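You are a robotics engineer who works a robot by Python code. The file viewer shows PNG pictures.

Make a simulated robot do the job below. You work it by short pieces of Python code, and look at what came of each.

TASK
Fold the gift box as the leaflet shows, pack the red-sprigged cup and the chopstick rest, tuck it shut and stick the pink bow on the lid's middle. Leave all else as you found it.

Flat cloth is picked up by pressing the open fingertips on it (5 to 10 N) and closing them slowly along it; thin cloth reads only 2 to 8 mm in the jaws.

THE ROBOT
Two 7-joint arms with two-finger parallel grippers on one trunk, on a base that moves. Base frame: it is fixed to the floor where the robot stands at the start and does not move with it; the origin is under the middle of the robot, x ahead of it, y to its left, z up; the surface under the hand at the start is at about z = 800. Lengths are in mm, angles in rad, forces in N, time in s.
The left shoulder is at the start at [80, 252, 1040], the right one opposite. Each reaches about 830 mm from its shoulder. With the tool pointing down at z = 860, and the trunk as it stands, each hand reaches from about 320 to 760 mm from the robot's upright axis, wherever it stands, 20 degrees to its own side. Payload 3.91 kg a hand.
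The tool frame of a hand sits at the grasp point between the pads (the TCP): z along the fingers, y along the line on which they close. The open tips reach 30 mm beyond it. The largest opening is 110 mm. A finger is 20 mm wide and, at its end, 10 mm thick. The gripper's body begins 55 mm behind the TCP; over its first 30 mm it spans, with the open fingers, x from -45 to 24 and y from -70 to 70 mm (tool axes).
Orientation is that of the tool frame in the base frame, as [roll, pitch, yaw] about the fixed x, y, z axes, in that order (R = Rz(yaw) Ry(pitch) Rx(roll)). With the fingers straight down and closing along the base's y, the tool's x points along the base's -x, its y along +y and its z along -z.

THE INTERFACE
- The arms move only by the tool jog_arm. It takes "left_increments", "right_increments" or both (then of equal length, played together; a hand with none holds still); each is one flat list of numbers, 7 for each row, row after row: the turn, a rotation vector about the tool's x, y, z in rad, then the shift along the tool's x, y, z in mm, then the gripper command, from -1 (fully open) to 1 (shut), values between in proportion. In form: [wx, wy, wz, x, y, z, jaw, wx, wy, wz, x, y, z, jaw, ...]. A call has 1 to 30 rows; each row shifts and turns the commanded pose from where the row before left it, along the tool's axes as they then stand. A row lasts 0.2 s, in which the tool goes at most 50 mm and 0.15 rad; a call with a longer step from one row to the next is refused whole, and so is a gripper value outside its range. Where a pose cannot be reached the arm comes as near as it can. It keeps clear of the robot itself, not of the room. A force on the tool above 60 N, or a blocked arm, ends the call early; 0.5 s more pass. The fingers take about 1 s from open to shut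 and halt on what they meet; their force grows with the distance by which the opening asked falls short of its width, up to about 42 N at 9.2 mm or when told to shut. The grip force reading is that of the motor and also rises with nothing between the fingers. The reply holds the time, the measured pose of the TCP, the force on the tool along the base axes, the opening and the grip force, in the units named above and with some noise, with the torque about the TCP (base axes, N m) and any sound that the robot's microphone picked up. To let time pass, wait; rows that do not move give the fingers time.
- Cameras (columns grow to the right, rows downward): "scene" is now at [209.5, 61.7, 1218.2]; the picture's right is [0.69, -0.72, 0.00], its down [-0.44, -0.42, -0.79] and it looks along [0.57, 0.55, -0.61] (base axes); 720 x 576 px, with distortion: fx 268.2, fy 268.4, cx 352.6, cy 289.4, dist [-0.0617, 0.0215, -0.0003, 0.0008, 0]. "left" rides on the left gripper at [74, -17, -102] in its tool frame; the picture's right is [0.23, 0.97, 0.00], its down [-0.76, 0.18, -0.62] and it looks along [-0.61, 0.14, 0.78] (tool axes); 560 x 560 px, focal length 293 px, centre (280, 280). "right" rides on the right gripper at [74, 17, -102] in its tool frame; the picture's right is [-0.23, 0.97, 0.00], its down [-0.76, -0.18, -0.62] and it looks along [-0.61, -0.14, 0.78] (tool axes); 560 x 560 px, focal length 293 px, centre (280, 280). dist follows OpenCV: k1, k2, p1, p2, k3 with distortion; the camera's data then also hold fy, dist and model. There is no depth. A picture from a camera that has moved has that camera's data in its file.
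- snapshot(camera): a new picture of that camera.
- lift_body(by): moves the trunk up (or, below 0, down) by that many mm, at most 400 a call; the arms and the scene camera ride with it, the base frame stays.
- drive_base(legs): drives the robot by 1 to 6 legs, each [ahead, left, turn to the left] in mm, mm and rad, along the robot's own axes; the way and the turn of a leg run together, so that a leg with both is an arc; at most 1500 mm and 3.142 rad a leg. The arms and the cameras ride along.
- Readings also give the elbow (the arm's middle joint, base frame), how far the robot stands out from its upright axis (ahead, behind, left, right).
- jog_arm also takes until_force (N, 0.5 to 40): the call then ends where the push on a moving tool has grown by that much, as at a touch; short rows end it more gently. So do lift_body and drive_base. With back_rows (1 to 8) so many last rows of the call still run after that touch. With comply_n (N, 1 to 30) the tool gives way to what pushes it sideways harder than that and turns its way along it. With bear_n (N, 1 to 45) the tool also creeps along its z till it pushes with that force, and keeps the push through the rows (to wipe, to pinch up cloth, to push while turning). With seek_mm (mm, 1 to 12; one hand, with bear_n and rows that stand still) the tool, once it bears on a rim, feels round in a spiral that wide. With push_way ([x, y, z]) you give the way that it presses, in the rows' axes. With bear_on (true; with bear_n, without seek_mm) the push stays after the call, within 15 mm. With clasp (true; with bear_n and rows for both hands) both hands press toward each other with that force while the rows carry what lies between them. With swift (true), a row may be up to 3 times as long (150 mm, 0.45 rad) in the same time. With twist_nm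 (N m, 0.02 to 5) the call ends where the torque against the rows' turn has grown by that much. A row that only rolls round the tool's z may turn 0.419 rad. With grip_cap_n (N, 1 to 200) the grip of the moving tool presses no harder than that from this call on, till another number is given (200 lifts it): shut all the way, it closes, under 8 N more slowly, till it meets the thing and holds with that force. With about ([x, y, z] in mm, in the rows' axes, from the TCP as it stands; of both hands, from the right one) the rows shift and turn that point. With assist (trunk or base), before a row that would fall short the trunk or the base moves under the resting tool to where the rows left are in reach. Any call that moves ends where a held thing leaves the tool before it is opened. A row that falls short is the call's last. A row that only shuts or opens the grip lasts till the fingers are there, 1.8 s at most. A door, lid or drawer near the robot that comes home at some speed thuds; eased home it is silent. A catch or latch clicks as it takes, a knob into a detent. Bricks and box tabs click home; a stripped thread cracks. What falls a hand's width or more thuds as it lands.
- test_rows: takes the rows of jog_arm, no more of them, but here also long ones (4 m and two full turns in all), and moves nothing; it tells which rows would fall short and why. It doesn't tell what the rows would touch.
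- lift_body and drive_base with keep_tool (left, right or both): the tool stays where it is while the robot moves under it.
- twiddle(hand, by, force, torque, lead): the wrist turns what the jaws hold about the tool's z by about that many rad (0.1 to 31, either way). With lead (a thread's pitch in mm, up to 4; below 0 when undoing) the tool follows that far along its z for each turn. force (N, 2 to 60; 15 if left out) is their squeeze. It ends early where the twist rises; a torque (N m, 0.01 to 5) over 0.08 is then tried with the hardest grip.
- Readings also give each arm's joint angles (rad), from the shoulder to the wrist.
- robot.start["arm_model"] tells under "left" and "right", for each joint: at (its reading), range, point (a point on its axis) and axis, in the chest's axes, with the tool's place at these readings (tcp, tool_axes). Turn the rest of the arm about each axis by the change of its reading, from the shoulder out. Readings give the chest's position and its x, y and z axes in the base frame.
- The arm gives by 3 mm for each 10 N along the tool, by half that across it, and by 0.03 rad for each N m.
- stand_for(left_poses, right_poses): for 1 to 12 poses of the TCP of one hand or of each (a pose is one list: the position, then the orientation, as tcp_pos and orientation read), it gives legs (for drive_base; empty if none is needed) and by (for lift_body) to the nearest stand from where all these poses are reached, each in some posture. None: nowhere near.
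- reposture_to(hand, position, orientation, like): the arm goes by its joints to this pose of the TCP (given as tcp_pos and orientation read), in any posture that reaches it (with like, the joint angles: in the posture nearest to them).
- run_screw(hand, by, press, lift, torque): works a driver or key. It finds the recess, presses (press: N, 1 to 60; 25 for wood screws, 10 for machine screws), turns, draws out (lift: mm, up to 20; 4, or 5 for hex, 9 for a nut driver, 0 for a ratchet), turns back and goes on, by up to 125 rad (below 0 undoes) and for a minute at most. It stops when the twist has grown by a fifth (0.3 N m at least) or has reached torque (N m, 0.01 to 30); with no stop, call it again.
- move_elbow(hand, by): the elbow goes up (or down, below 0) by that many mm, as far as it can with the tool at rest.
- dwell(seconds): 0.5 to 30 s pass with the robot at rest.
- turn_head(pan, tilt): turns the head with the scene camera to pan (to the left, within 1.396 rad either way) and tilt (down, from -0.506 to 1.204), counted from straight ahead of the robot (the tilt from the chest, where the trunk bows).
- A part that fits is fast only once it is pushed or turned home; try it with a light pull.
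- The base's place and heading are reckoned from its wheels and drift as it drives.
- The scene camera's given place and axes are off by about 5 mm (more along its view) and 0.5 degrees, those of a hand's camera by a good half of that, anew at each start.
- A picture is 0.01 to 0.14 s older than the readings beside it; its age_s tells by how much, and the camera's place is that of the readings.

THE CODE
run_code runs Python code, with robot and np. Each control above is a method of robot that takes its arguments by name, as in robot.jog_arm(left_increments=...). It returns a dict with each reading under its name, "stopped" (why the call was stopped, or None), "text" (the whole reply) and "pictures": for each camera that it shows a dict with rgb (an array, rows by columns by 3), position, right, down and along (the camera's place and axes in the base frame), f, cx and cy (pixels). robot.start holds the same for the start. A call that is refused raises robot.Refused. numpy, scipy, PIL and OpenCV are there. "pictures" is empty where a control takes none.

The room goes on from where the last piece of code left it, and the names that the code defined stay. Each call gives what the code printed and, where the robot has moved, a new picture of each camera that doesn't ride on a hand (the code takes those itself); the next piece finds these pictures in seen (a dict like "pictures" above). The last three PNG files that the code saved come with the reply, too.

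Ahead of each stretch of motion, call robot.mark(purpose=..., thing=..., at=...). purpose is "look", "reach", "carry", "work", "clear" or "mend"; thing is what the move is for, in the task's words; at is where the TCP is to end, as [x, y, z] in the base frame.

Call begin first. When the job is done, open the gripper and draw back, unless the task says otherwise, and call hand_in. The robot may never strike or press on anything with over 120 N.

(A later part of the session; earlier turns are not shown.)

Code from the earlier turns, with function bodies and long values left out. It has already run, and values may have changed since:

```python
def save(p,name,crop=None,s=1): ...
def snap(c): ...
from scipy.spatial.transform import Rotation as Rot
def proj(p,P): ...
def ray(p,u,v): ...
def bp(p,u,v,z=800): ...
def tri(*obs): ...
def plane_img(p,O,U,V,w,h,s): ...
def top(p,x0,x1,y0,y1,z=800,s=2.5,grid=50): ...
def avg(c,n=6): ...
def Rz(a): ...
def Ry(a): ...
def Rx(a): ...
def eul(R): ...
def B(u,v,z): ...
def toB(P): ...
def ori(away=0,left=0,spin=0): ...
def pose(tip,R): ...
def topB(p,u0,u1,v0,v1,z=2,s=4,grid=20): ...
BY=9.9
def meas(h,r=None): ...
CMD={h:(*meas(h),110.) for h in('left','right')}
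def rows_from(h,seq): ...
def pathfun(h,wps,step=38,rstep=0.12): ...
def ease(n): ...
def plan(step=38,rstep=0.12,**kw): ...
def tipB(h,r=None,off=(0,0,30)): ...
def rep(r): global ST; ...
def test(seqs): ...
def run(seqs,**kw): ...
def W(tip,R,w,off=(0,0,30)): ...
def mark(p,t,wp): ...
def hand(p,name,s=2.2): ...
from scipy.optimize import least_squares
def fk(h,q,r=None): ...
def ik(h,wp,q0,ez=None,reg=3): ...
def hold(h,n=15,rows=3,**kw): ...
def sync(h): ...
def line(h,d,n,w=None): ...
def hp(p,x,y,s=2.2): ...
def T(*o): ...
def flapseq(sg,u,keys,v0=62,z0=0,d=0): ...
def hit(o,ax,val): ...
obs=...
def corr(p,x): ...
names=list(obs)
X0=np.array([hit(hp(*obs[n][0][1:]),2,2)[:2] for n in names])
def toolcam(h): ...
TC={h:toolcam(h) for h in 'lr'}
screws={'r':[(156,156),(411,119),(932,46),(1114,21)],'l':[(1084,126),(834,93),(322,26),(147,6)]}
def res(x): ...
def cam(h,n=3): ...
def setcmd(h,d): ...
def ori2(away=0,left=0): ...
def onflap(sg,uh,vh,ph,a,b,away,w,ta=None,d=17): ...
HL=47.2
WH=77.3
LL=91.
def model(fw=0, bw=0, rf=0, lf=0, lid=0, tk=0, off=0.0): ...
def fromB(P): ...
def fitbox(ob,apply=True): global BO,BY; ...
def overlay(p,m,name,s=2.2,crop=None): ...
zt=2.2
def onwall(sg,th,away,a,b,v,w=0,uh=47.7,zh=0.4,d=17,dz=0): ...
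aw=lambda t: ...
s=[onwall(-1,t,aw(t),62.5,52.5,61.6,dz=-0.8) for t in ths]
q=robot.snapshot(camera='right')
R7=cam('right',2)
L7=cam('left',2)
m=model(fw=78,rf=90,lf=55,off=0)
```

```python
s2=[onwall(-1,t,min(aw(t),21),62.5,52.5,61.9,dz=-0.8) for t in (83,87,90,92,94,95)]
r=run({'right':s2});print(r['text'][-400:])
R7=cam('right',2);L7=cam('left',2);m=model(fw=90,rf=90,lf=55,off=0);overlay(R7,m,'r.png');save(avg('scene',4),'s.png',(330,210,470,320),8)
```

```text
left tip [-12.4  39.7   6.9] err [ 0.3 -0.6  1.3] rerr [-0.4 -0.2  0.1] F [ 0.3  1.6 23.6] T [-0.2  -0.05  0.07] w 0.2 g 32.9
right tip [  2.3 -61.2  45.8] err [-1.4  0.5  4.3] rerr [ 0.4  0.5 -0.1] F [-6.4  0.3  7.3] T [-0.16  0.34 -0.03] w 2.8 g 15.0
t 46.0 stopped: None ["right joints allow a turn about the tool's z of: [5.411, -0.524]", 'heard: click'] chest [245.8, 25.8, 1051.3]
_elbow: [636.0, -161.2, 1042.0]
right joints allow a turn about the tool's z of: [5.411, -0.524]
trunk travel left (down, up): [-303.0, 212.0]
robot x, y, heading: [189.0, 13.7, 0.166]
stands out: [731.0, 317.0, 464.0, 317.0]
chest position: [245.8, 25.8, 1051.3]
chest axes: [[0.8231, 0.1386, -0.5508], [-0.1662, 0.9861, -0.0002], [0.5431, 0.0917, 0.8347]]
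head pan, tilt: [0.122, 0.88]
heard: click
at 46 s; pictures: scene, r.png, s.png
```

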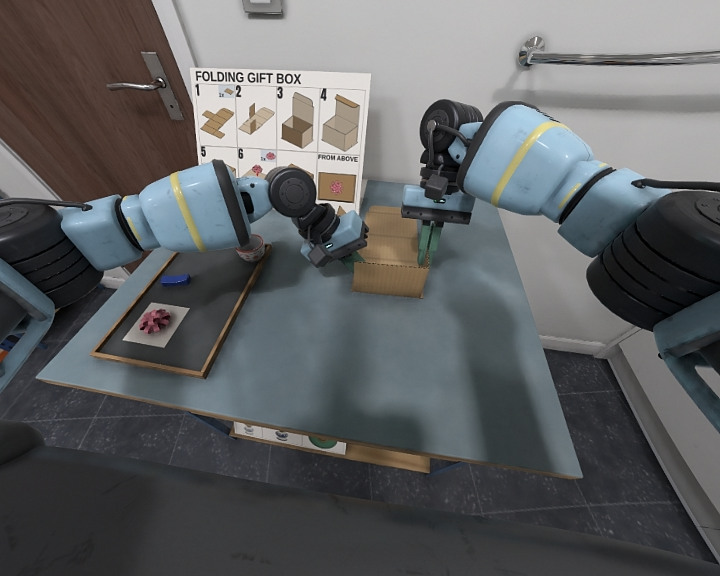

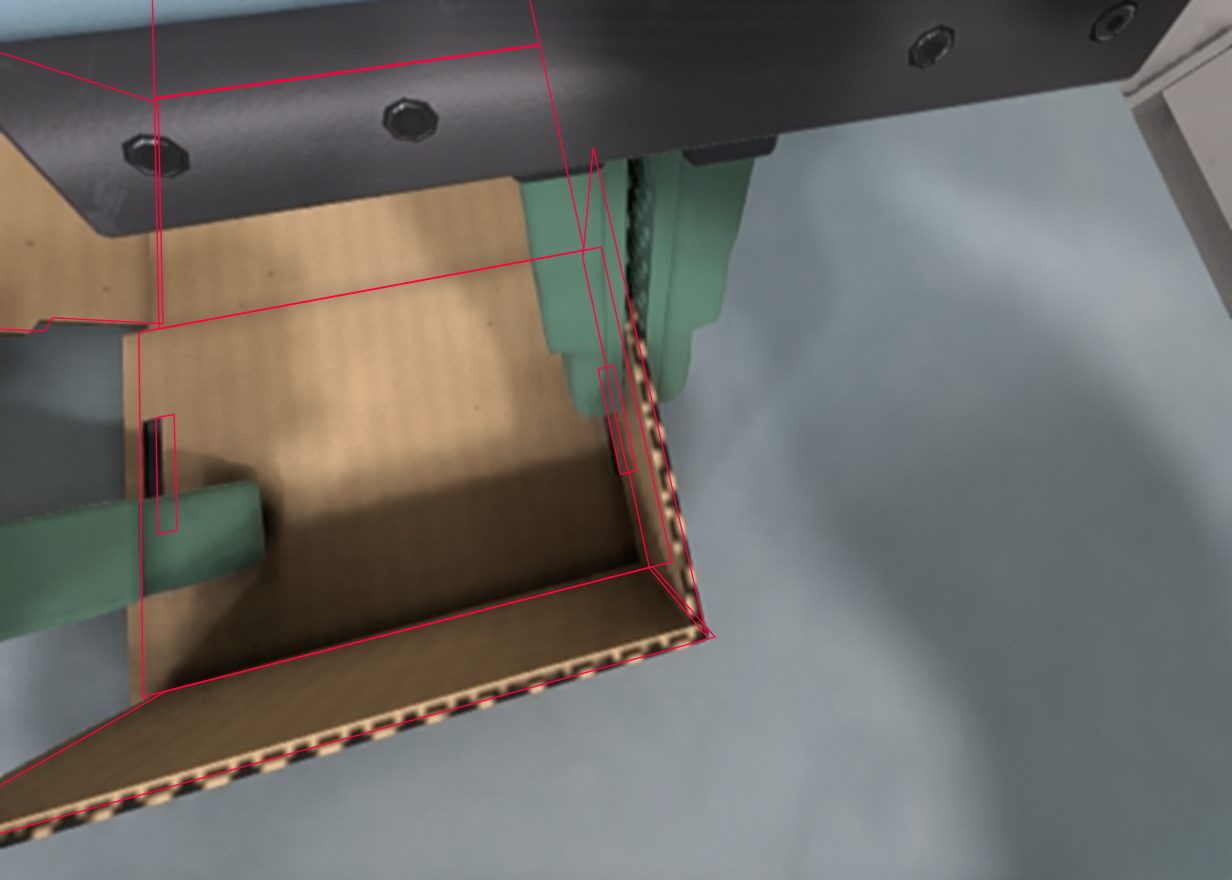

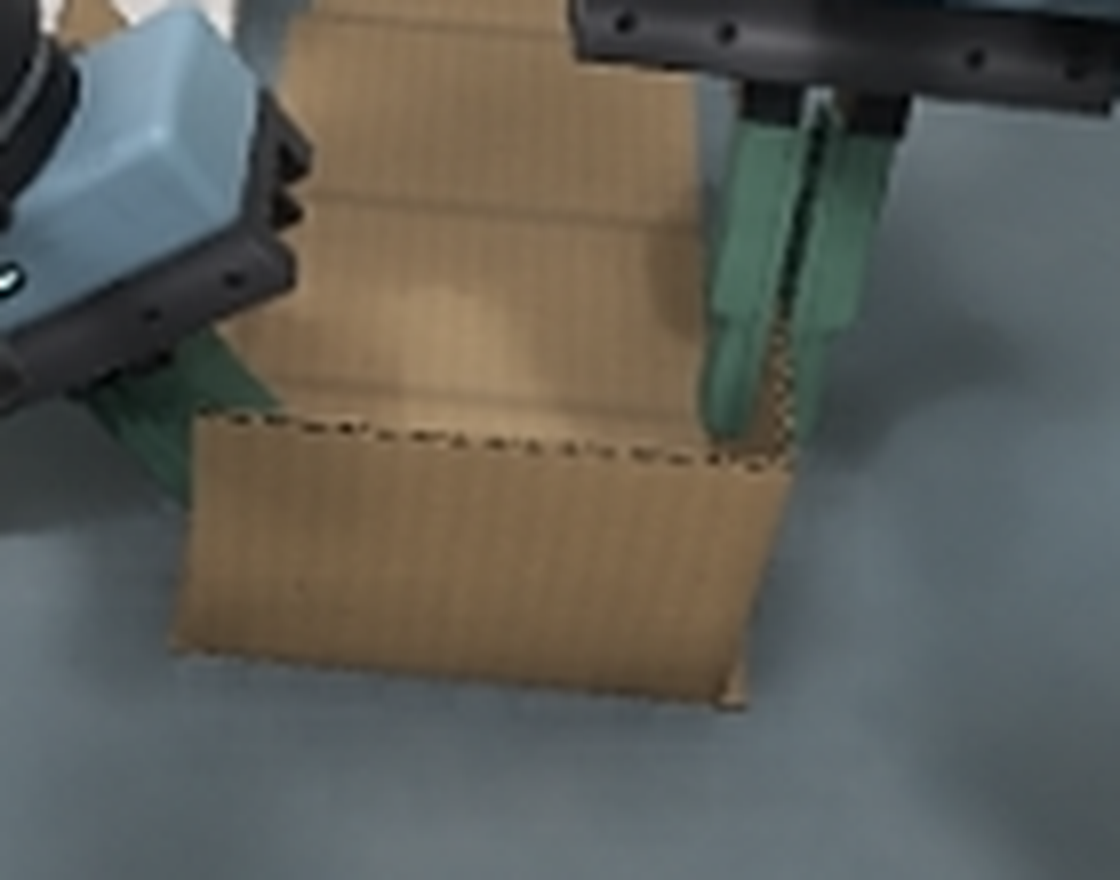

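```python
P,R,_=CMD['right']
p0=(P+Rz(BY)@[-1,0,3],R,15.)
RH=W((-18,-61,84),ori(0,-27),0)
mark("clear","gift box",RH)
CM=CMD['right'];CMD['right']=p0
sq=plan(right=[W((10,-61.5,84),ori(15,-4),15),W((-8,-61,95),ori(4,-20),4),RH],step=25,rstep=0.12)
CMD['right']=CM
sq['right']=[p0,p0]+sq['right']
test(sq)
r=run(sq)
R8=cam('right',2);L8=cam('left',2);m=model(fw=90,rf=90,lf=55,off=0);overlay(R8,m,'r.png');overlay(L8,m,'l.png');save(avg('scene',4),'s.png',(330,210,470,320),8)
```

```text
every row is in reach
left tip [-12.3  39.6   6.7] err [ 0.5 -0.6  1.1] rerr [-0.4 -0.1  0.1] F [-0.8  2.1 24.6] T [-0.26  0.05  0.  ] w 0.2 g 32.0
right tip [-17.9 -60.   82.1] err [ 0.1  0.8 -1.9] rerr [ 0.2 -0.1  0.2] F [-0.4  0.2  0. ] T [-0.03 -0.03  0.03] w 0.2 g 0.1
t 48.4 stopped: None ["right joints allow a turn about the tool's z of: [5.236, -0.873]"] chest [246.6, 25.8, 1051.3]
at 48 s; pictures: scene, r.png, l.png, s.png
```

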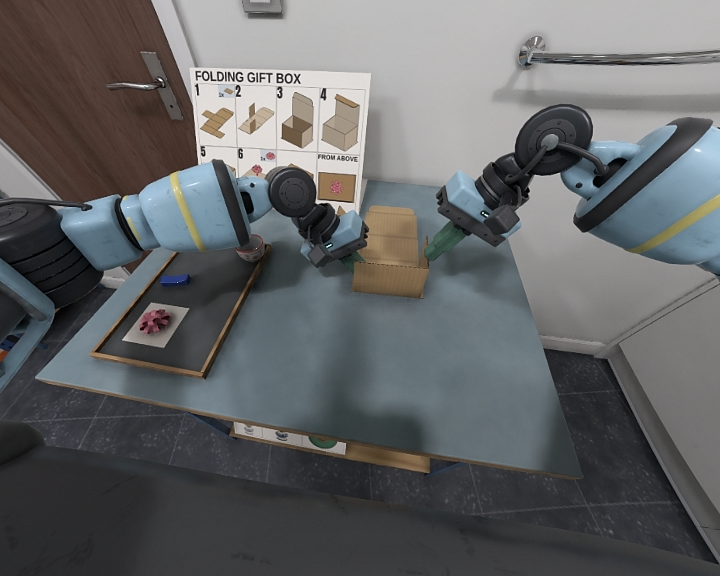

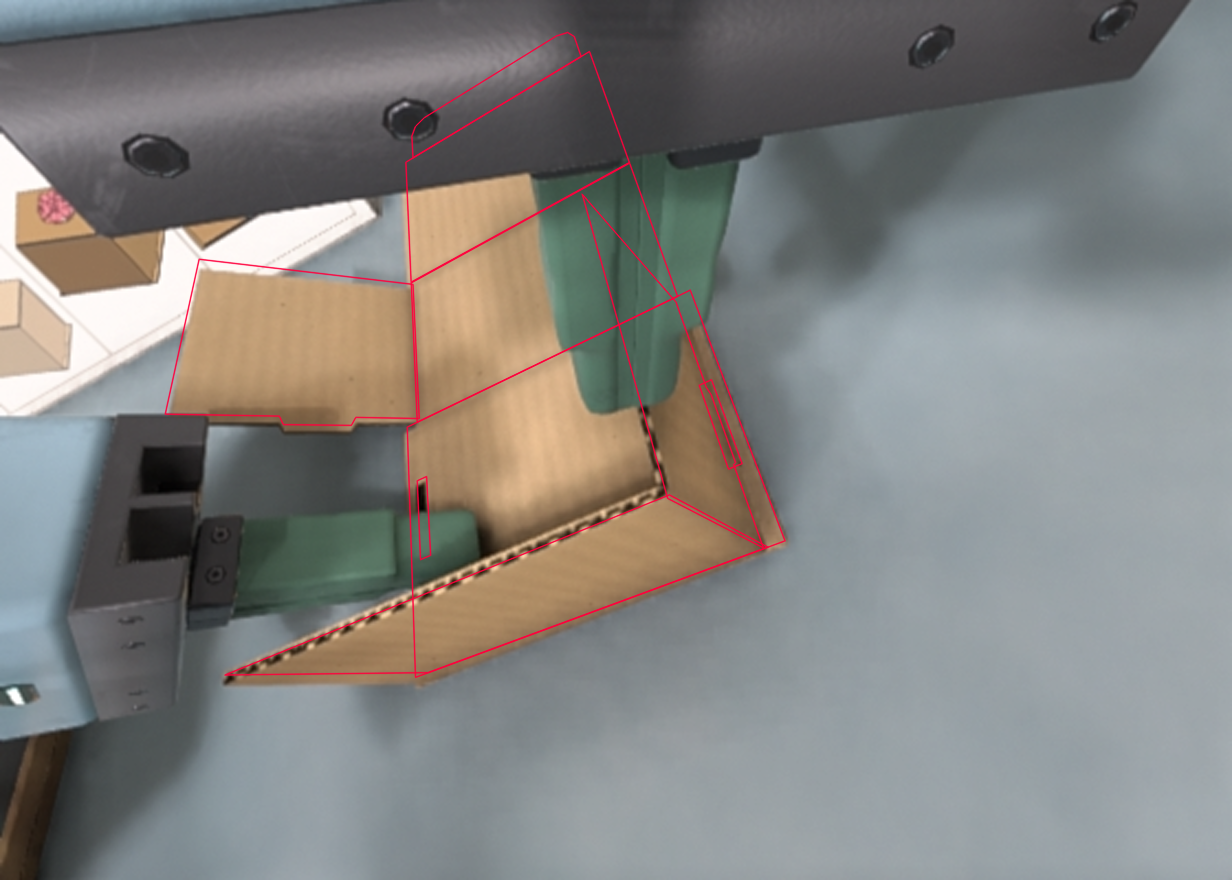

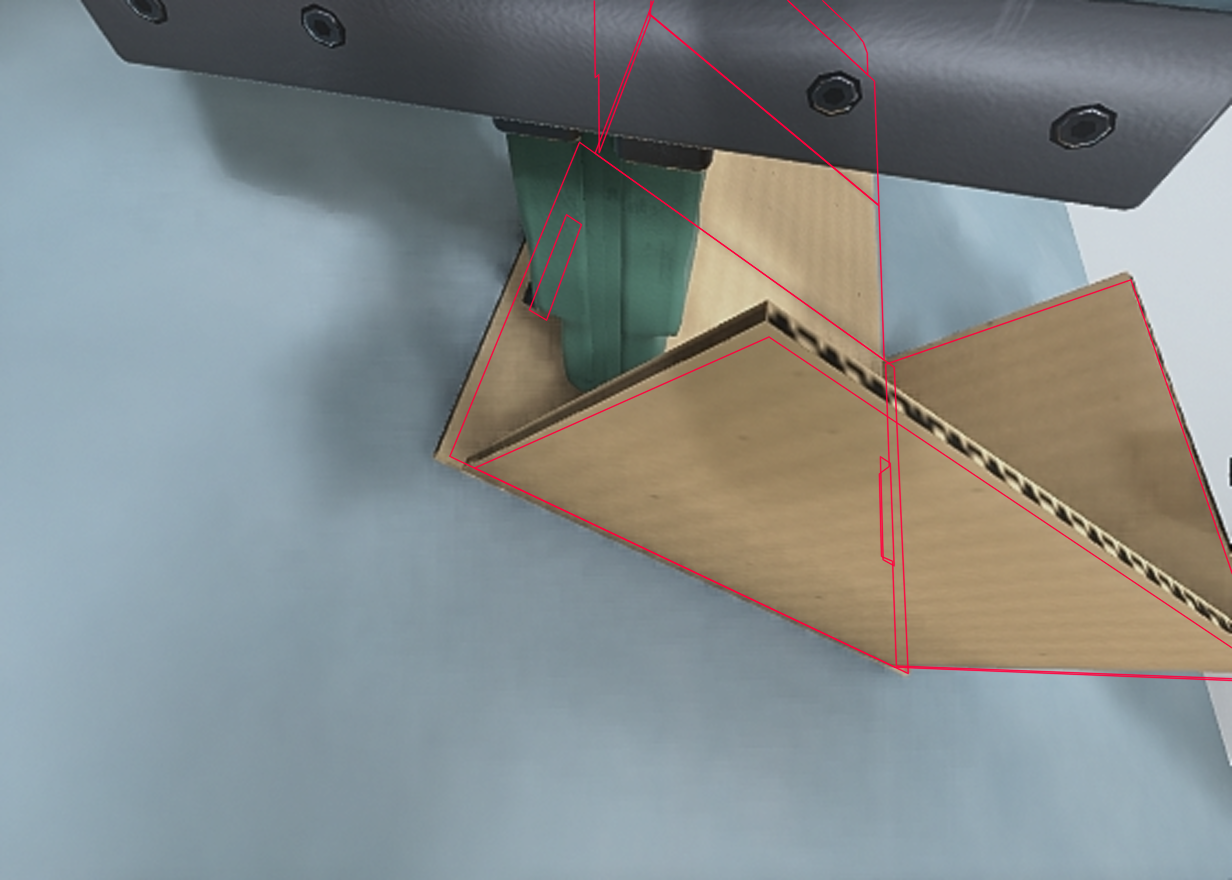

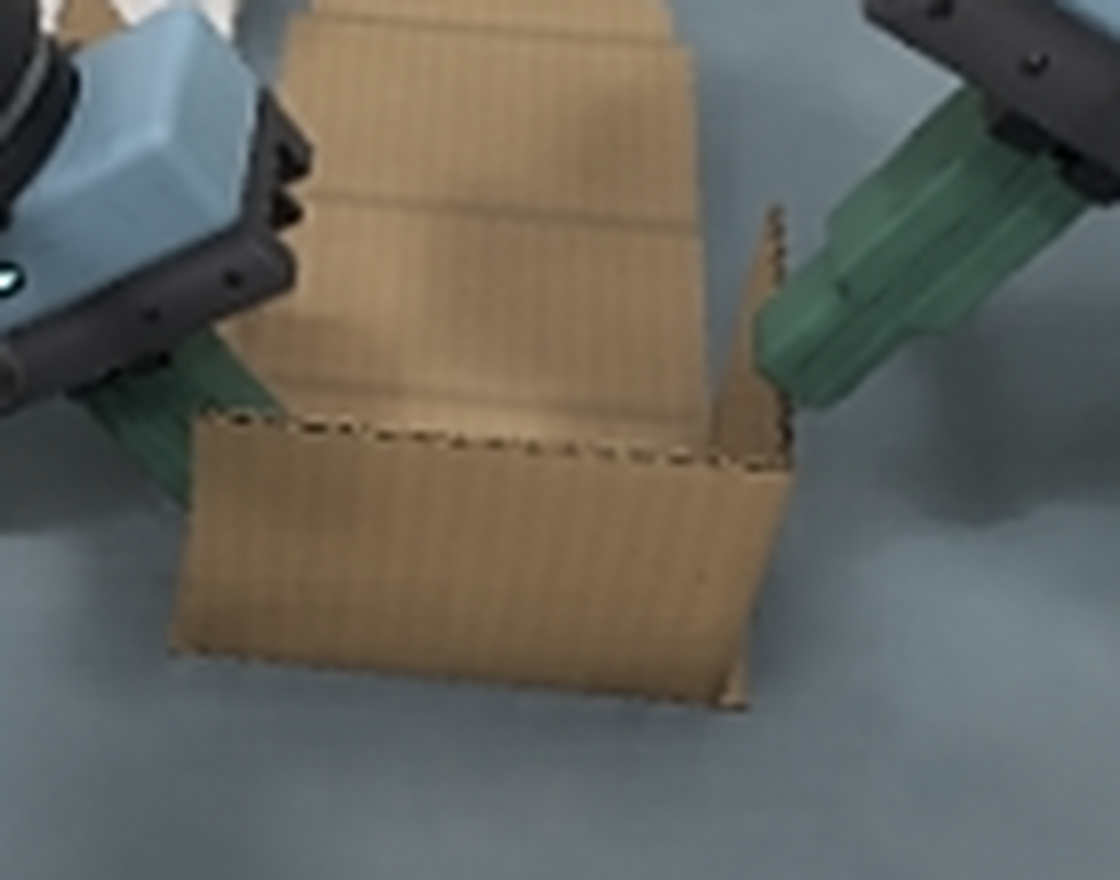

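```python
mark("work","gift box",W((-18,-61,77),ori(0,-27),0))
r=hold('right',18)
setcmd('left',(0,-1.5,-11))
def onflapc(ph,a,b,away,w,d=16):
    c,s_=np.cos(np.radians(ph)),np.sin(np.radians(ph))
    return W((46.5+a,62.5+b*c,1+b*s_),ori2(away,90-ph),w,(0,0,30-d))
wps=[W((-8,48,45),ori(0,35),5),W((12,92,92),ori(-4,35),40),onflapc(55,25,128,-8,44),onflapc(55,56,100,-10,44),onflapc(57,60,70,-10,36)]
sq=plan(left=wps,step=30)
fold=[onflapc(ph,60,66,-10,w) for ph,w in((63,28),(70,22),(77,18),(84,16),(90,16))]
full=sq['left']+fold
test({'left':full})
test({'left':[wps[1],wps[-1],fold[-1]]+[onwall(1,t,max(-10-t,-22),60,66,62,uh=46.5,d=16) for t in (0,12,30,50,70,90,98)]})
mark("reach","gift box",fold[-1])
r=run({'left':full})
R8=cam('right',2);L8=cam('left',3);m=model(fw=90,rf=90,lf=84,off=1.2);overlay(R8,m,'r.png');overlay(L8,m,'l.png');hand(L8,'t.png')
```

```text
left tip [-12.3  39.5   6.9] err [ 0.4 -0.7  1.3] rerr [-0.4 -0.3  0.1] F [-0.3  1.5 24.5] T [-0.18 -0.01 -0.04] w 0.2 g 32.2
right tip [-15.9 -60.1  77.1] err [ 2.   0.5 -7. ] rerr [ 0.7 -0.2  0.1] F [ 1.1 -2.5 17.6] T [0.16 0.14 0.03] w 0.2 g 0.0
t 49.2 stopped: None ['left_mean force: [-0.95, 1.5, 23.86]', 'right_mean force: [0.44, -0.37, 7.57]', "right joints allow a turn about the tool's z of: [5.236, -0.698]"] chest [245.7, 25.6, 1051.5]
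every row is in reach
every row is in reach
left tip [108.8  61.5  44.9] err [ 0.1 -1.4 -6.3] rerr [0.8 1.1 0.1] F [ 0.4 -0.3  0.5] T [-0.01 -0.01 -0.01] w 15.4 g 0.2
right tip [-15.7 -60.3  77. ] err [ 0.4 -0.3 -0.2] rerr [0.2 0.3 0.1] F [-2.7 -1.4 18.6] T [0.24 0.25 0.05] w 0.2 g 0.0
t 53.1 stopped: None ["left joints allow a turn about the tool's z of: [3.665, -2.269]"] chest [247.3, 26.6, 1050.3]
at 53 s; pictures: scene, r.png, l.png, t.png
```

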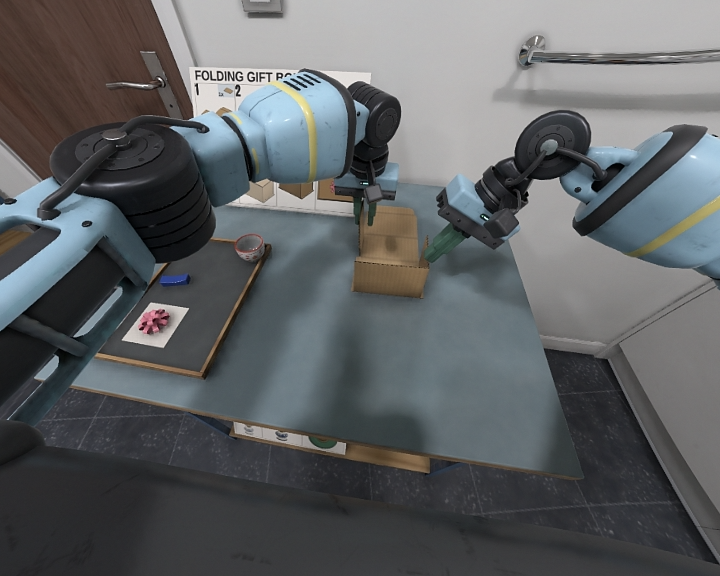

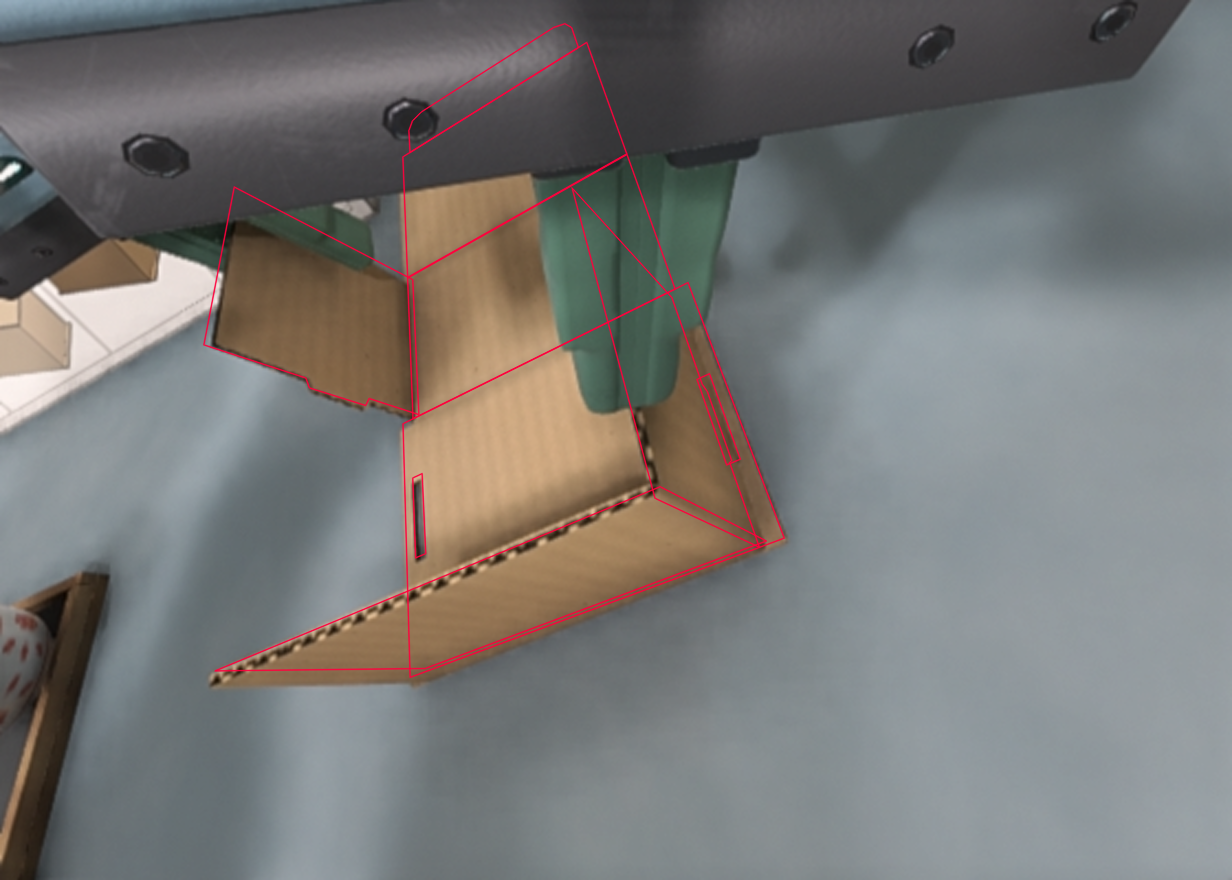

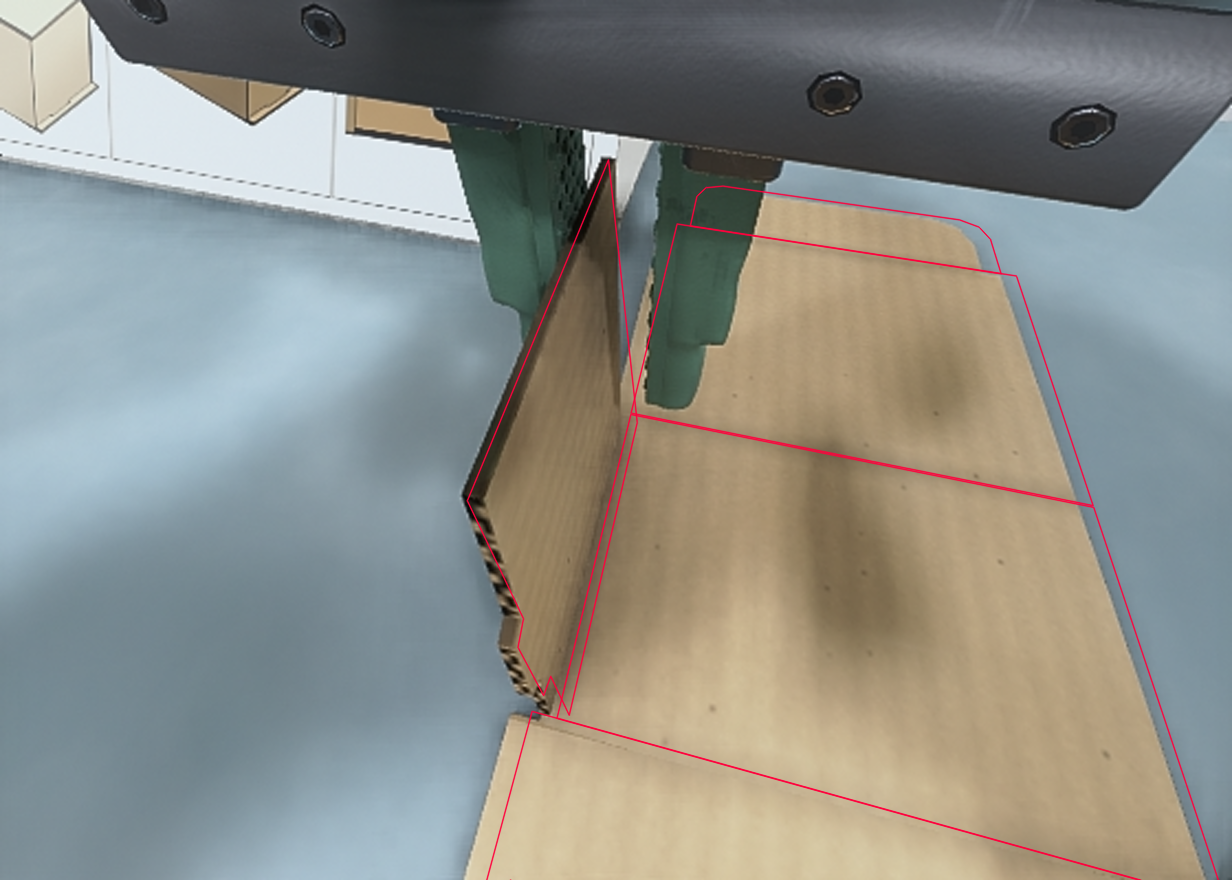

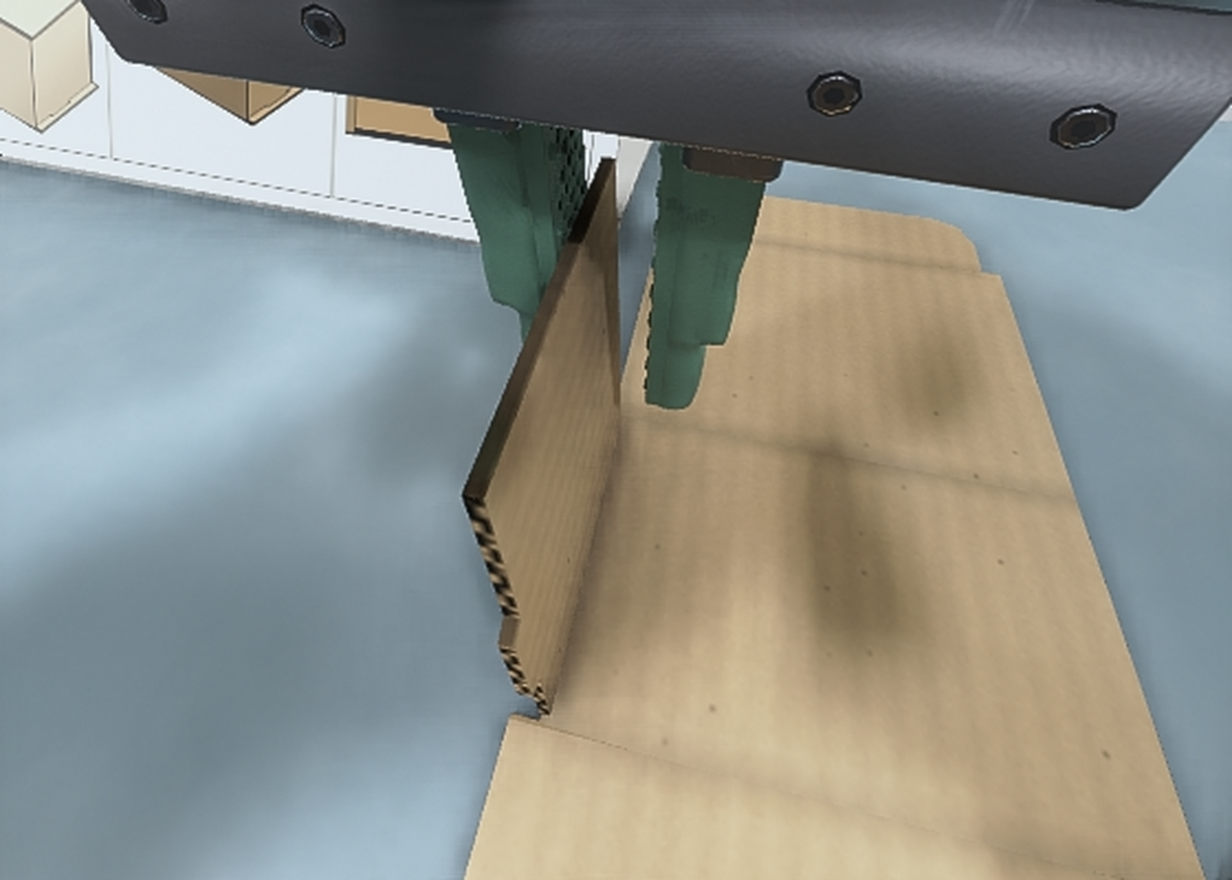

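```python
tips={'l':[(10,1,109.8,375,346),(10,-1,109.8,870,449),(-10,1,109.8,409,283),(-10,-1,109.8,868,370),(10,1,40.5,517,375),(10,-1,40.5,703,414),(10,-1,15.4,646,402)],
'r':[(10,1,109.9,370,463),(-10,1,109.9,371,383),(10,-1,109.9,866,356),(-10,-1,109.9,832,291),(10,1,15.7,591,417)]}
pics=[];
for n in names:
    for h,p,a,b in obs[n]:
        if not any(p is q for q in pics):pics.append(p)
N0=13+2*len(names)
def res2(x):
    c={'l':x[:6],'r':x[6:12]};e=[*(x[[0,1,2,6,7,8]]/3*.5),*(x[[3,4,5,9,10,11]]/5*.5),(x[12]-1.9)/.5*.5]
    dp=x[N0+8:].reshape(-1,6);e+=list((dp/[1,1,1,3,3,3]*.5).ravel())
    for i,n in enumerate(names):
        X=B(x[13+2*i],x[14+2*i],x[12])
        for h,p,a,b in obs[n]:
            k=[p is q for q in pics].index(True)
            _,u,v=hp(p,a,b);e+=list(proj(corr(p,c[h]+dp[k]),X)-[u,v])
    sx,sz,y1,y2,g0,g1,tz,tx=x[N0:N0+8];e+=[g0*.5,(tz-30)*.7,(tx-1)*10]
    for h,sg in(('r',1),('l',-1)):
        for (a,b),y in zip(screws[h],(y1,y2,-y2,-y1)):
            _,u,v=hp(None,a,b);e+=list(0.7*(proj(corr(TC[h],c[h]),[sx,sg*y,sz])-[u,v]))
        for xx,sy,w,a,b in tips[h]:
            _,u,v=hp(None,a,b);e+=list(proj(corr(TC[h],c[h]),[xx*tx,sy*(w/2*(1+g1)+g0),tz])-[u,v])
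    return e
for h,sg in(('l',-1),('r',1)):
    al=np.array([-.607,-.1413*sg,.782]);al/=np.linalg.norm(al);ri=np.array([-.2273*sg,.9738,0]);ri-=al*(ri@al);ri/=np.linalg.norm(ri)
    print({k:TC[h][k] for k in('position','right','along')})
    TC[h].update(position=np.array([74,17.*sg,-102]),right=ri,along=al,down=np.cross(al,ri))
s=least_squares(res2,np.r_[np.zeros(12),2,X0.ravel(),28,-70,42,23,0,0,30,1,np.zeros(6*len(pics))],loss='soft_l1')
print(s.x[:6],s.x[6:12],s.x[12],s.x[N0:N0+8],np.std(s.fun));print(s.fun[-40:].round(1));print(s.x[N0+8:].reshape(-1,6))
for i,n in enumerate(names):print(n,s.x[13+2*i:15+2*i])
CAL2={'left':s.x[:6],'right':s.x[6:12]}
for h in('left','right'):
    ps=[snap(h) for i in range(4)];P,R=meas(h)
    print([((p['position']-P)@R).round(1) for p in ps],ps[0]['along']@R)
```

```text
{'position': array([  73.609,  -15.517, -102.291]), 'right': array([ 0.227,  0.974, -0.001]), 'along': array([-0.607,  0.142,  0.782])}
{'position': array([  72.73 ,   16.123, -104.137]), 'right': array([-0.225,  0.974, -0.002]), 'along': array([-0.608, -0.139,  0.782])}
[ 0.086 -1.47   0.541 -4.547  1.661  5.717] [ 1.673  1.231  2.027 -3.15   1.159 -1.607] 2.126027847329252 [ 22.975 -64.59   46.403  25.482   0.953   0.011  29.925   0.96 ] 0.3006834892919255
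[-0.2  0.   0.1 -0.3  0.   0.   0.1  0.3  0.4 -0.1  0.6  0.1 -0.4 -0.4  0.2 -0.5 -0.7  0.7  0.2 -0.1 -0.2 -0.2 -0.5 -0.3  0.5  0.8 -0.2 -0.1  0.5  0.4 -0.2
  0.1  0.2  0.1  0.1 -0.2 -0.3 -0.  -0.3 -0.1]
[[ 0.042 -0.052 -0.795 -0.202 -2.955  2.378]
 [ 0.332  0.488  0.144 -0.669 -1.007  2.076]
 [ 0.248  0.062 -1.108  1.54   0.214 -2.887]
 [ 0.86  -0.451  0.169 -0.559  2.683 -0.325]
 [-0.611  0.775  0.645 -2.758 -0.884  0.312]
 [-0.221 -0.134  0.85  -0.448  1.645 -3.305]
 [-0.377 -0.217  0.445  0.269 -1.572  0.634]]
baseBL [45.676 71.826]
baseBR [ 48.618 -66.251]
slotLfi [20.503 61.763]
slotRfo [ 10.278 -62.598]
slotLni [-10.58   61.049]
flapTop [121.733  67.493]
baseFL [-49.097  69.073]
baseFR [-46.065 -67.356]
wallFL [-125.966   62.354]
flapRn [-119.668 -152.245]
flapRf [ -45.822 -151.951]
slotRno [-20.306 -62.494]
[array([  71.6,  -13.7, -102.5]), array([  71.6,  -13.7, -102.5]), array([  71.6,  -13.7, -102.5]), array([  71.6,  -13.7, -102.5])] [-0.607  0.141  0.782]
[array([  74.2,   17.3, -102.9]), array([  74.2,   17.3, -102.9]), array([  74.2,   17.3, -102.9]), array([  74.2,   17.3, -102.9])] [-0.609 -0.142  0.781]
at 53 s; pictures: none, as the robot has not moved
```

```python
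CAL=CAL2
def now(h):
    p=snap(h);t=TC[h[0]]
    R=np.array([p['right'],p['down'],p['along']]).T@np.array([t['right'],t['down'],t['along']])
    R=Rot.from_matrix(R).as_matrix();return p['position']-R@t['position'],R
def nowrep(h):
    P,R=now(h);print(h,'now tip',toB(P+30*R[:,2]).round(1),'err',((P-CMD[h][0])@Rz(BY)).round(1),'rerr',np.degrees(Rot.from_matrix(R@CMD[h][1].T).as_rotvec()@Rz(BY)).round(1))
L8=cam('left',3);R8=cam('right',2)
fitbox([(hp(R8,787,540),(-HL-1,-68.8,1)),(hp(R8,404,424),(HL,68.8,zt)),(hp(R8,210,681),(-HL,63.3,78.3)),(hp(R8,657,490),(-HL,-63.3,78.3)),(hp(R8,416,559),(-9.5,64.6,zt))],False)
fitbox([(hp(L8,510,714),(HL,68.8,zt)),(hp(L8,1001,276),(HL+WH+.5+LL,-63.3,zt)),(hp(L8,476,497),(HL+1.3,62.2+91.5*np.cos(np.radians(86.5)),92.3)),(hp(L8,620,412),(HL+75.7,60.8,zt))],False)
nowrep('left');nowrep('right')
save(topB(L8,10,260,-90,90,z=2.2,s=4.5),'t.png')
```

```text
fit [1.865 1.405 0.97  0.452] res [ 0.5 -0.5  1.4 -0.6 -0.5  1.1 -1.4  0.   1.  -0.3  0.7]
fit [ 3.119  0.927 -1.228  1.165] res [-5.1  0.2  0.1  1.4  2.1  0.1 -3.  -3.9 -0.9]
left now tip [111.2  64.7  45.8] err [ 2.4  1.8 -5.4] rerr [0.8 1.1 0. ]
right now tip [-15.6 -60.5  78. ] err [ 0.4 -0.5  0.8] rerr [0.2 0.2 0.1]
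at 53 s; pictures: t.png
```

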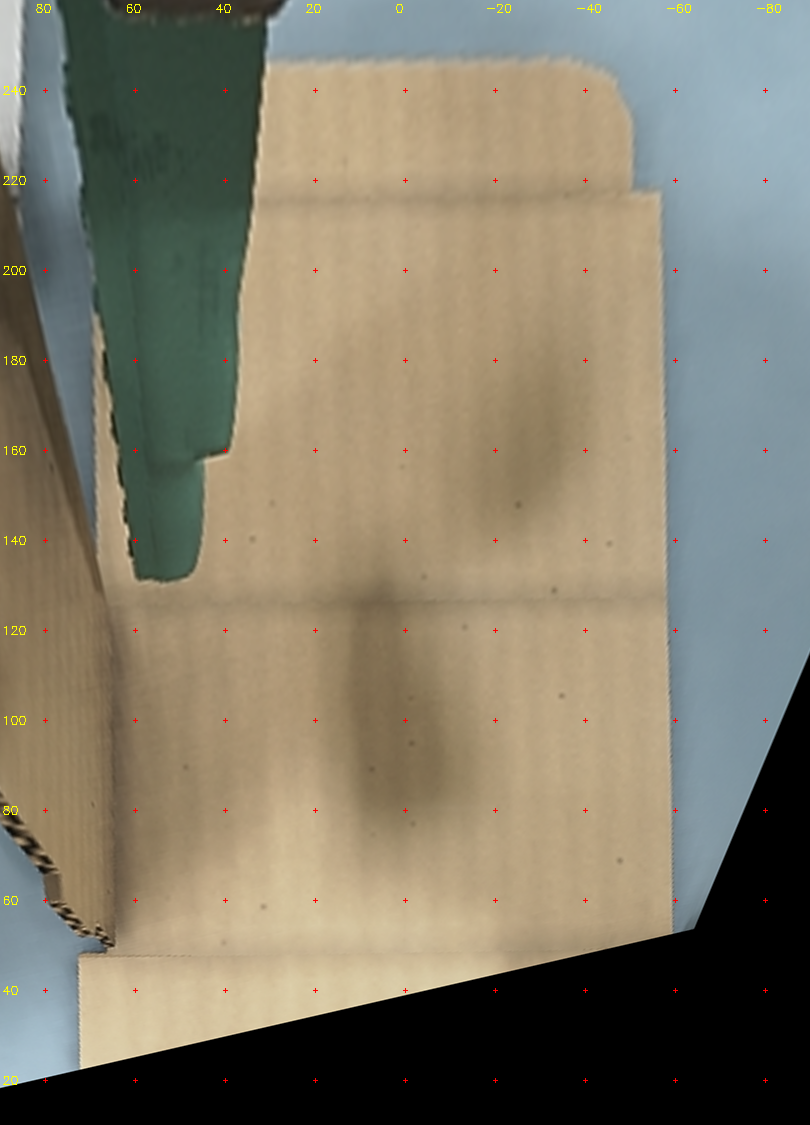

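```python
BO=B(1.0,2.85,0);BY+=0.8;LL=90.
CMD['left']=(*now('left'),16.)
ow=lambda t,v=61.8,w=0,dz=-1:onwall(1,t,max(-9-t,-23),61,64,v,w,uh=47.2,zh=0.8,d=16,dz=dz)
mark("work","gift box",ow(90))
r=run({'left':[ow(0,61.8,6,0),ow(0,dz=0),ow(0,dz=0),ow(0,dz=0)]},grip_cap_n=9)
r=run({'left':[ow(t) for t in (2,6,10,14)]},grip_cap_n=9)
if r['left_grip_force']<16:
    r=run({'left':[ow(t) for t in (18,24,31,38,44,48)]})
nowrep('left')
R8=cam('right',2);L8=cam('left',2);m=model(fw=90,rf=90,lf=90,bw=47);overlay(R8,m,'r.png');overlay(L8,m,'l.png')
```

```text
left tip [109.9  59.9  49.8] err [-1.  -2.1  0.8] rerr [ 0.3 -0.2 -0. ] F [-1.4  1.3  1.4] T [ 0.01  0.03 -0.03] w 2.5 g 8.9
right tip [-17.5 -62.9  77. ] err [ 0.4 -0.3 -0.2] rerr [0.2 0.2 0. ] F [-2.5 -1.2 18.2] T [0.23 0.24 0.07] w 0.2 g 0.2
t 55.0 stopped: None ['left_mean force: [-0.08, 0.55, 0.72]', 'right_mean force: [-1.91, -1.61, 18.49]', "left joints allow a turn about the tool's z of: [3.665, -2.269]"] chest [247.1, 26.6, 1050.3]
left tip [96.6 60.9 61.3] err [-0.7 -0.9 -0.7] rerr [-0.1 -0.3  0.3] F [2.2 1.5 0.8] T [ 0.04 -0.04  0.07] w 2.5 g 8.9
right tip [-17.5 -63.   76.9] err [ 0.4 -0.4 -0.3] rerr [0.2 0.3 0.1] F [-2.7 -1.3 18. ] T [0.17 0.26 0.07] w 0.2 g 0.2
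t 56.3 stopped: None ["left joints allow a turn about the tool's z of: [4.014, -1.92]"] chest [247.4, 26.7, 1050.8]
left tip [48.7 61.8 71.5] err [ 1.6 -0.3 -1.8] rerr [ 0.1 -0.7  0.7] F [4.3 3.5 1.1] T [ 0.08 -0.25  0.23] w 2.8 g 9.5
right tip [-17.9 -63.3  77.1] err [ 0.1 -0.6 -0.1] rerr [0.2 0.3 0.1] F [-2.4 -2.1 18.9] T [0.17 0.22 0.06] w 0.2 g 0.0
t 57.7 stopped: None ["left joints allow a turn about the tool's z of: [4.189, -1.745]"] chest [248.1, 25.6, 1051.6]
left now tip [48.6 63.7 71.5] err [ 1.6  1.7 -1.9] rerr [ 0.1 -0.7  0.8]
at 58 s; pictures: scene, r.png, l.png
```

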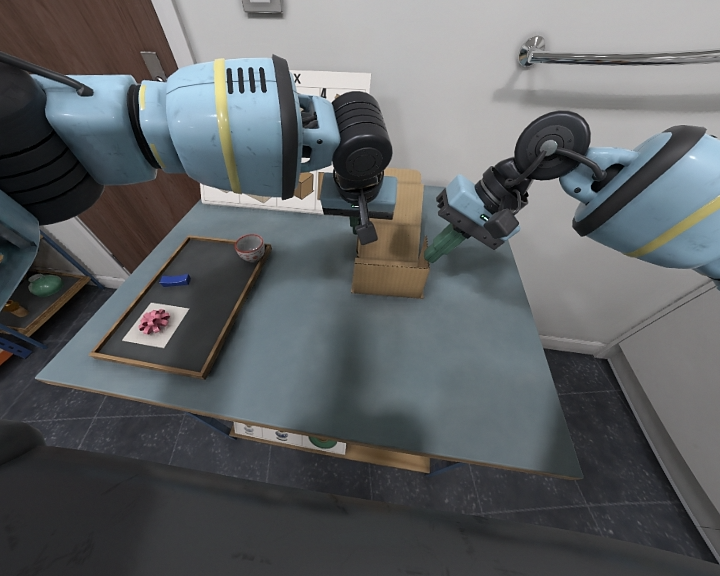

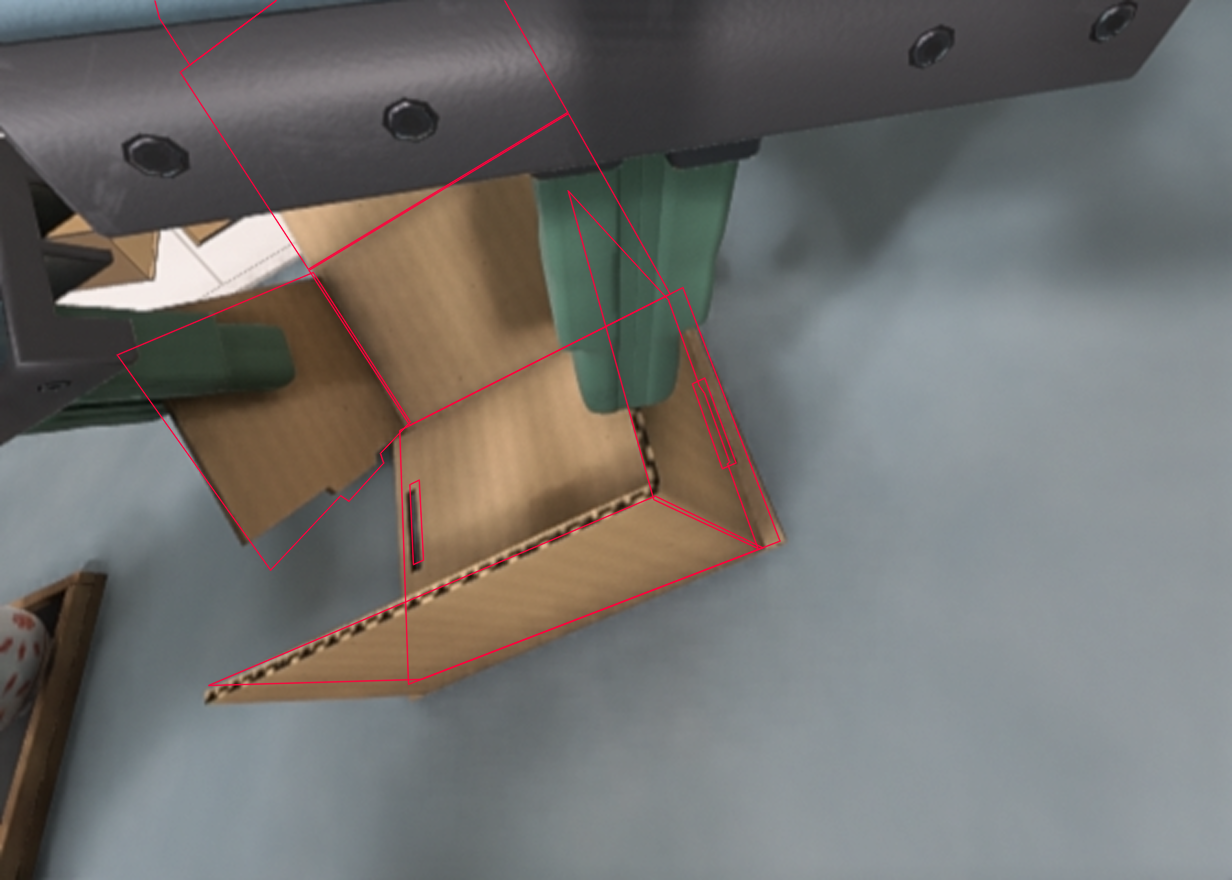

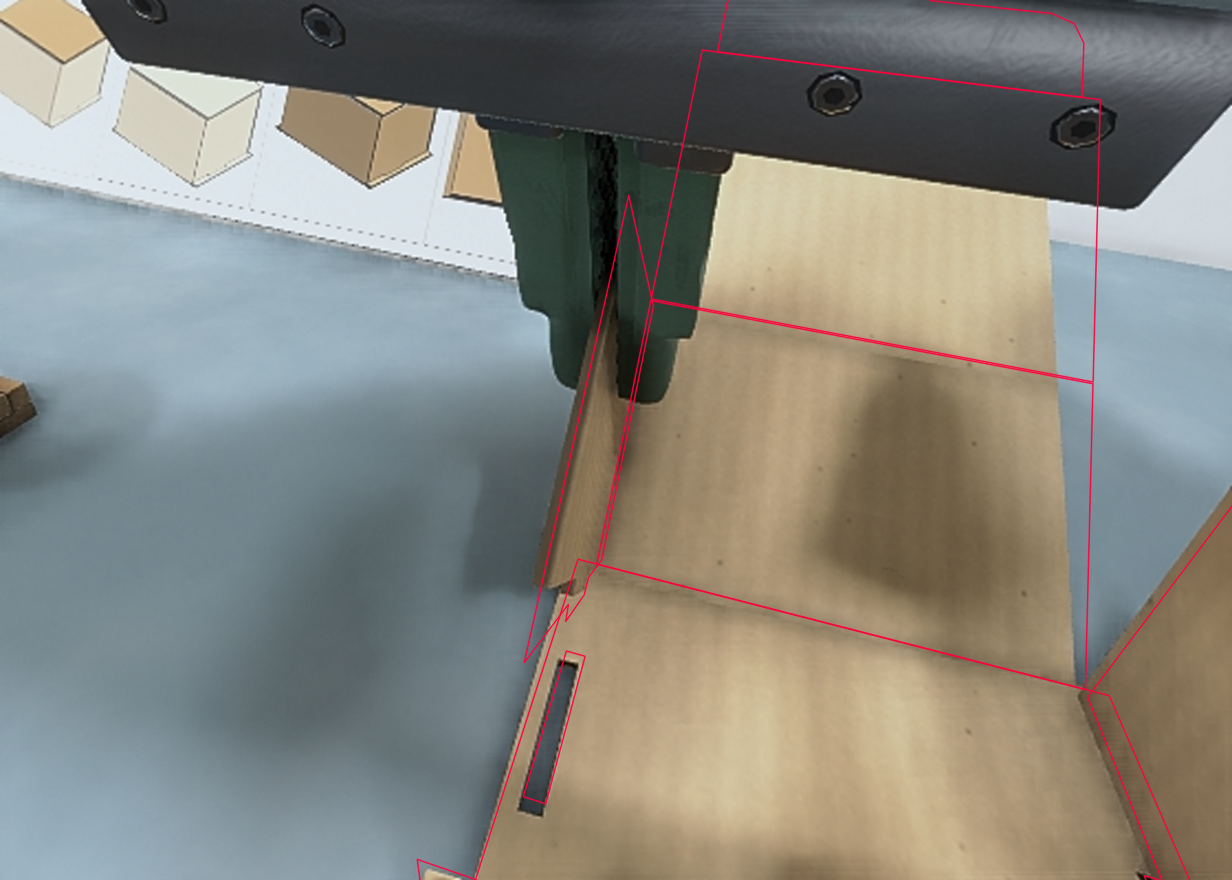

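```python
def fitfull(ob,par,fixed={},apply=False,zw=0.7):
    global BO,BY
    ks=list(par)
    def f(x):
        m=model(**fixed,**dict(zip(ks,x[4:])));e=[]
        for (p,u,v),k,i in ob: e+=list(proj(p,fromB(Rz(x[3])@m[k][i]+x[:3]))-[u,v])
        return e+[x[2]*zw]
    s=least_squares(f,np.r_[np.zeros(4),list(par.values())],loss='soft_l1');print('fit',s.x[:4],dict(zip(ks,s.x[4:].round(1))),'res',s.fun.round(1))
    if apply: BO=B(s.x[0],s.x[1],0);BY+=s.x[3]
    return s.x
FX=dict(fw=90,rf=90)
x=fitfull([(hp(R8,787,540),'base',1),(hp(R8,206,697),'fwall',2),(hp(R8,659,489),'fwall',1),(hp(R8,244,544),'bflap',5),(hp(R8,412,571),'bslot',3),(hp(R8,411,696),'base',0),(hp(R8,315,275),'bwall',1)],dict(bw=40,lf=90),FX)
x=fitfull([(hp(L8,559,660),'bslot',2),(hp(L8,578,663),'bslot',1),(hp(L8,518,812),'bslot',3),(hp(L8,542,816),'bslot',0),(hp(L8,1075,688),'bwall',3),(hp(L8,1057,385),'bwall',2),(hp(L8,540,586),'bflap',5),(hp(L8,1142,878),'fslot',0)],dict(bw=40,lf=90),FX,apply=True)
def grip_ab(th):
    P,R=now('left');X=toB(P+14*R[:,2])-[HL,0,1];c,s_=np.cos(np.radians(th)),np.sin(np.radians(th));return X[0]*c+X[2]*s_,-X[0]*s_+X[2]*c,X[1]
print(grip_ab(x[4]));m=model(fw=90,rf=90,lf=x[5],bw=x[4]);overlay(L8,m,'l.png')
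```

```text
fit [-1.459 -0.447  1.439  1.615] {'bw': np.float64(39.3), 'lf': np.float64(89.8)} res [ 1.5  1.6 -0.2 -0.8 -0.2 -0.4 -0.1 -0.2 -0.3 -0.8  0.4  0.7 -0.8  1.   1. ]
fit [-1.214  0.555  0.035  1.243] {'bw': np.float64(39.2), 'lf': np.float64(90.2)} res [-0.2 -0.1 -0.2 -1.   0.3  0.4  0.8 -0.9 -1.5  0.4 -1.8 -1.  -0.   0.1  1.   1.9  0. ]
(np.float64(51.93916025964395), np.float64(67.46044413534301), np.float64(62.10962477845783))
at 58 s; pictures: l.png
```

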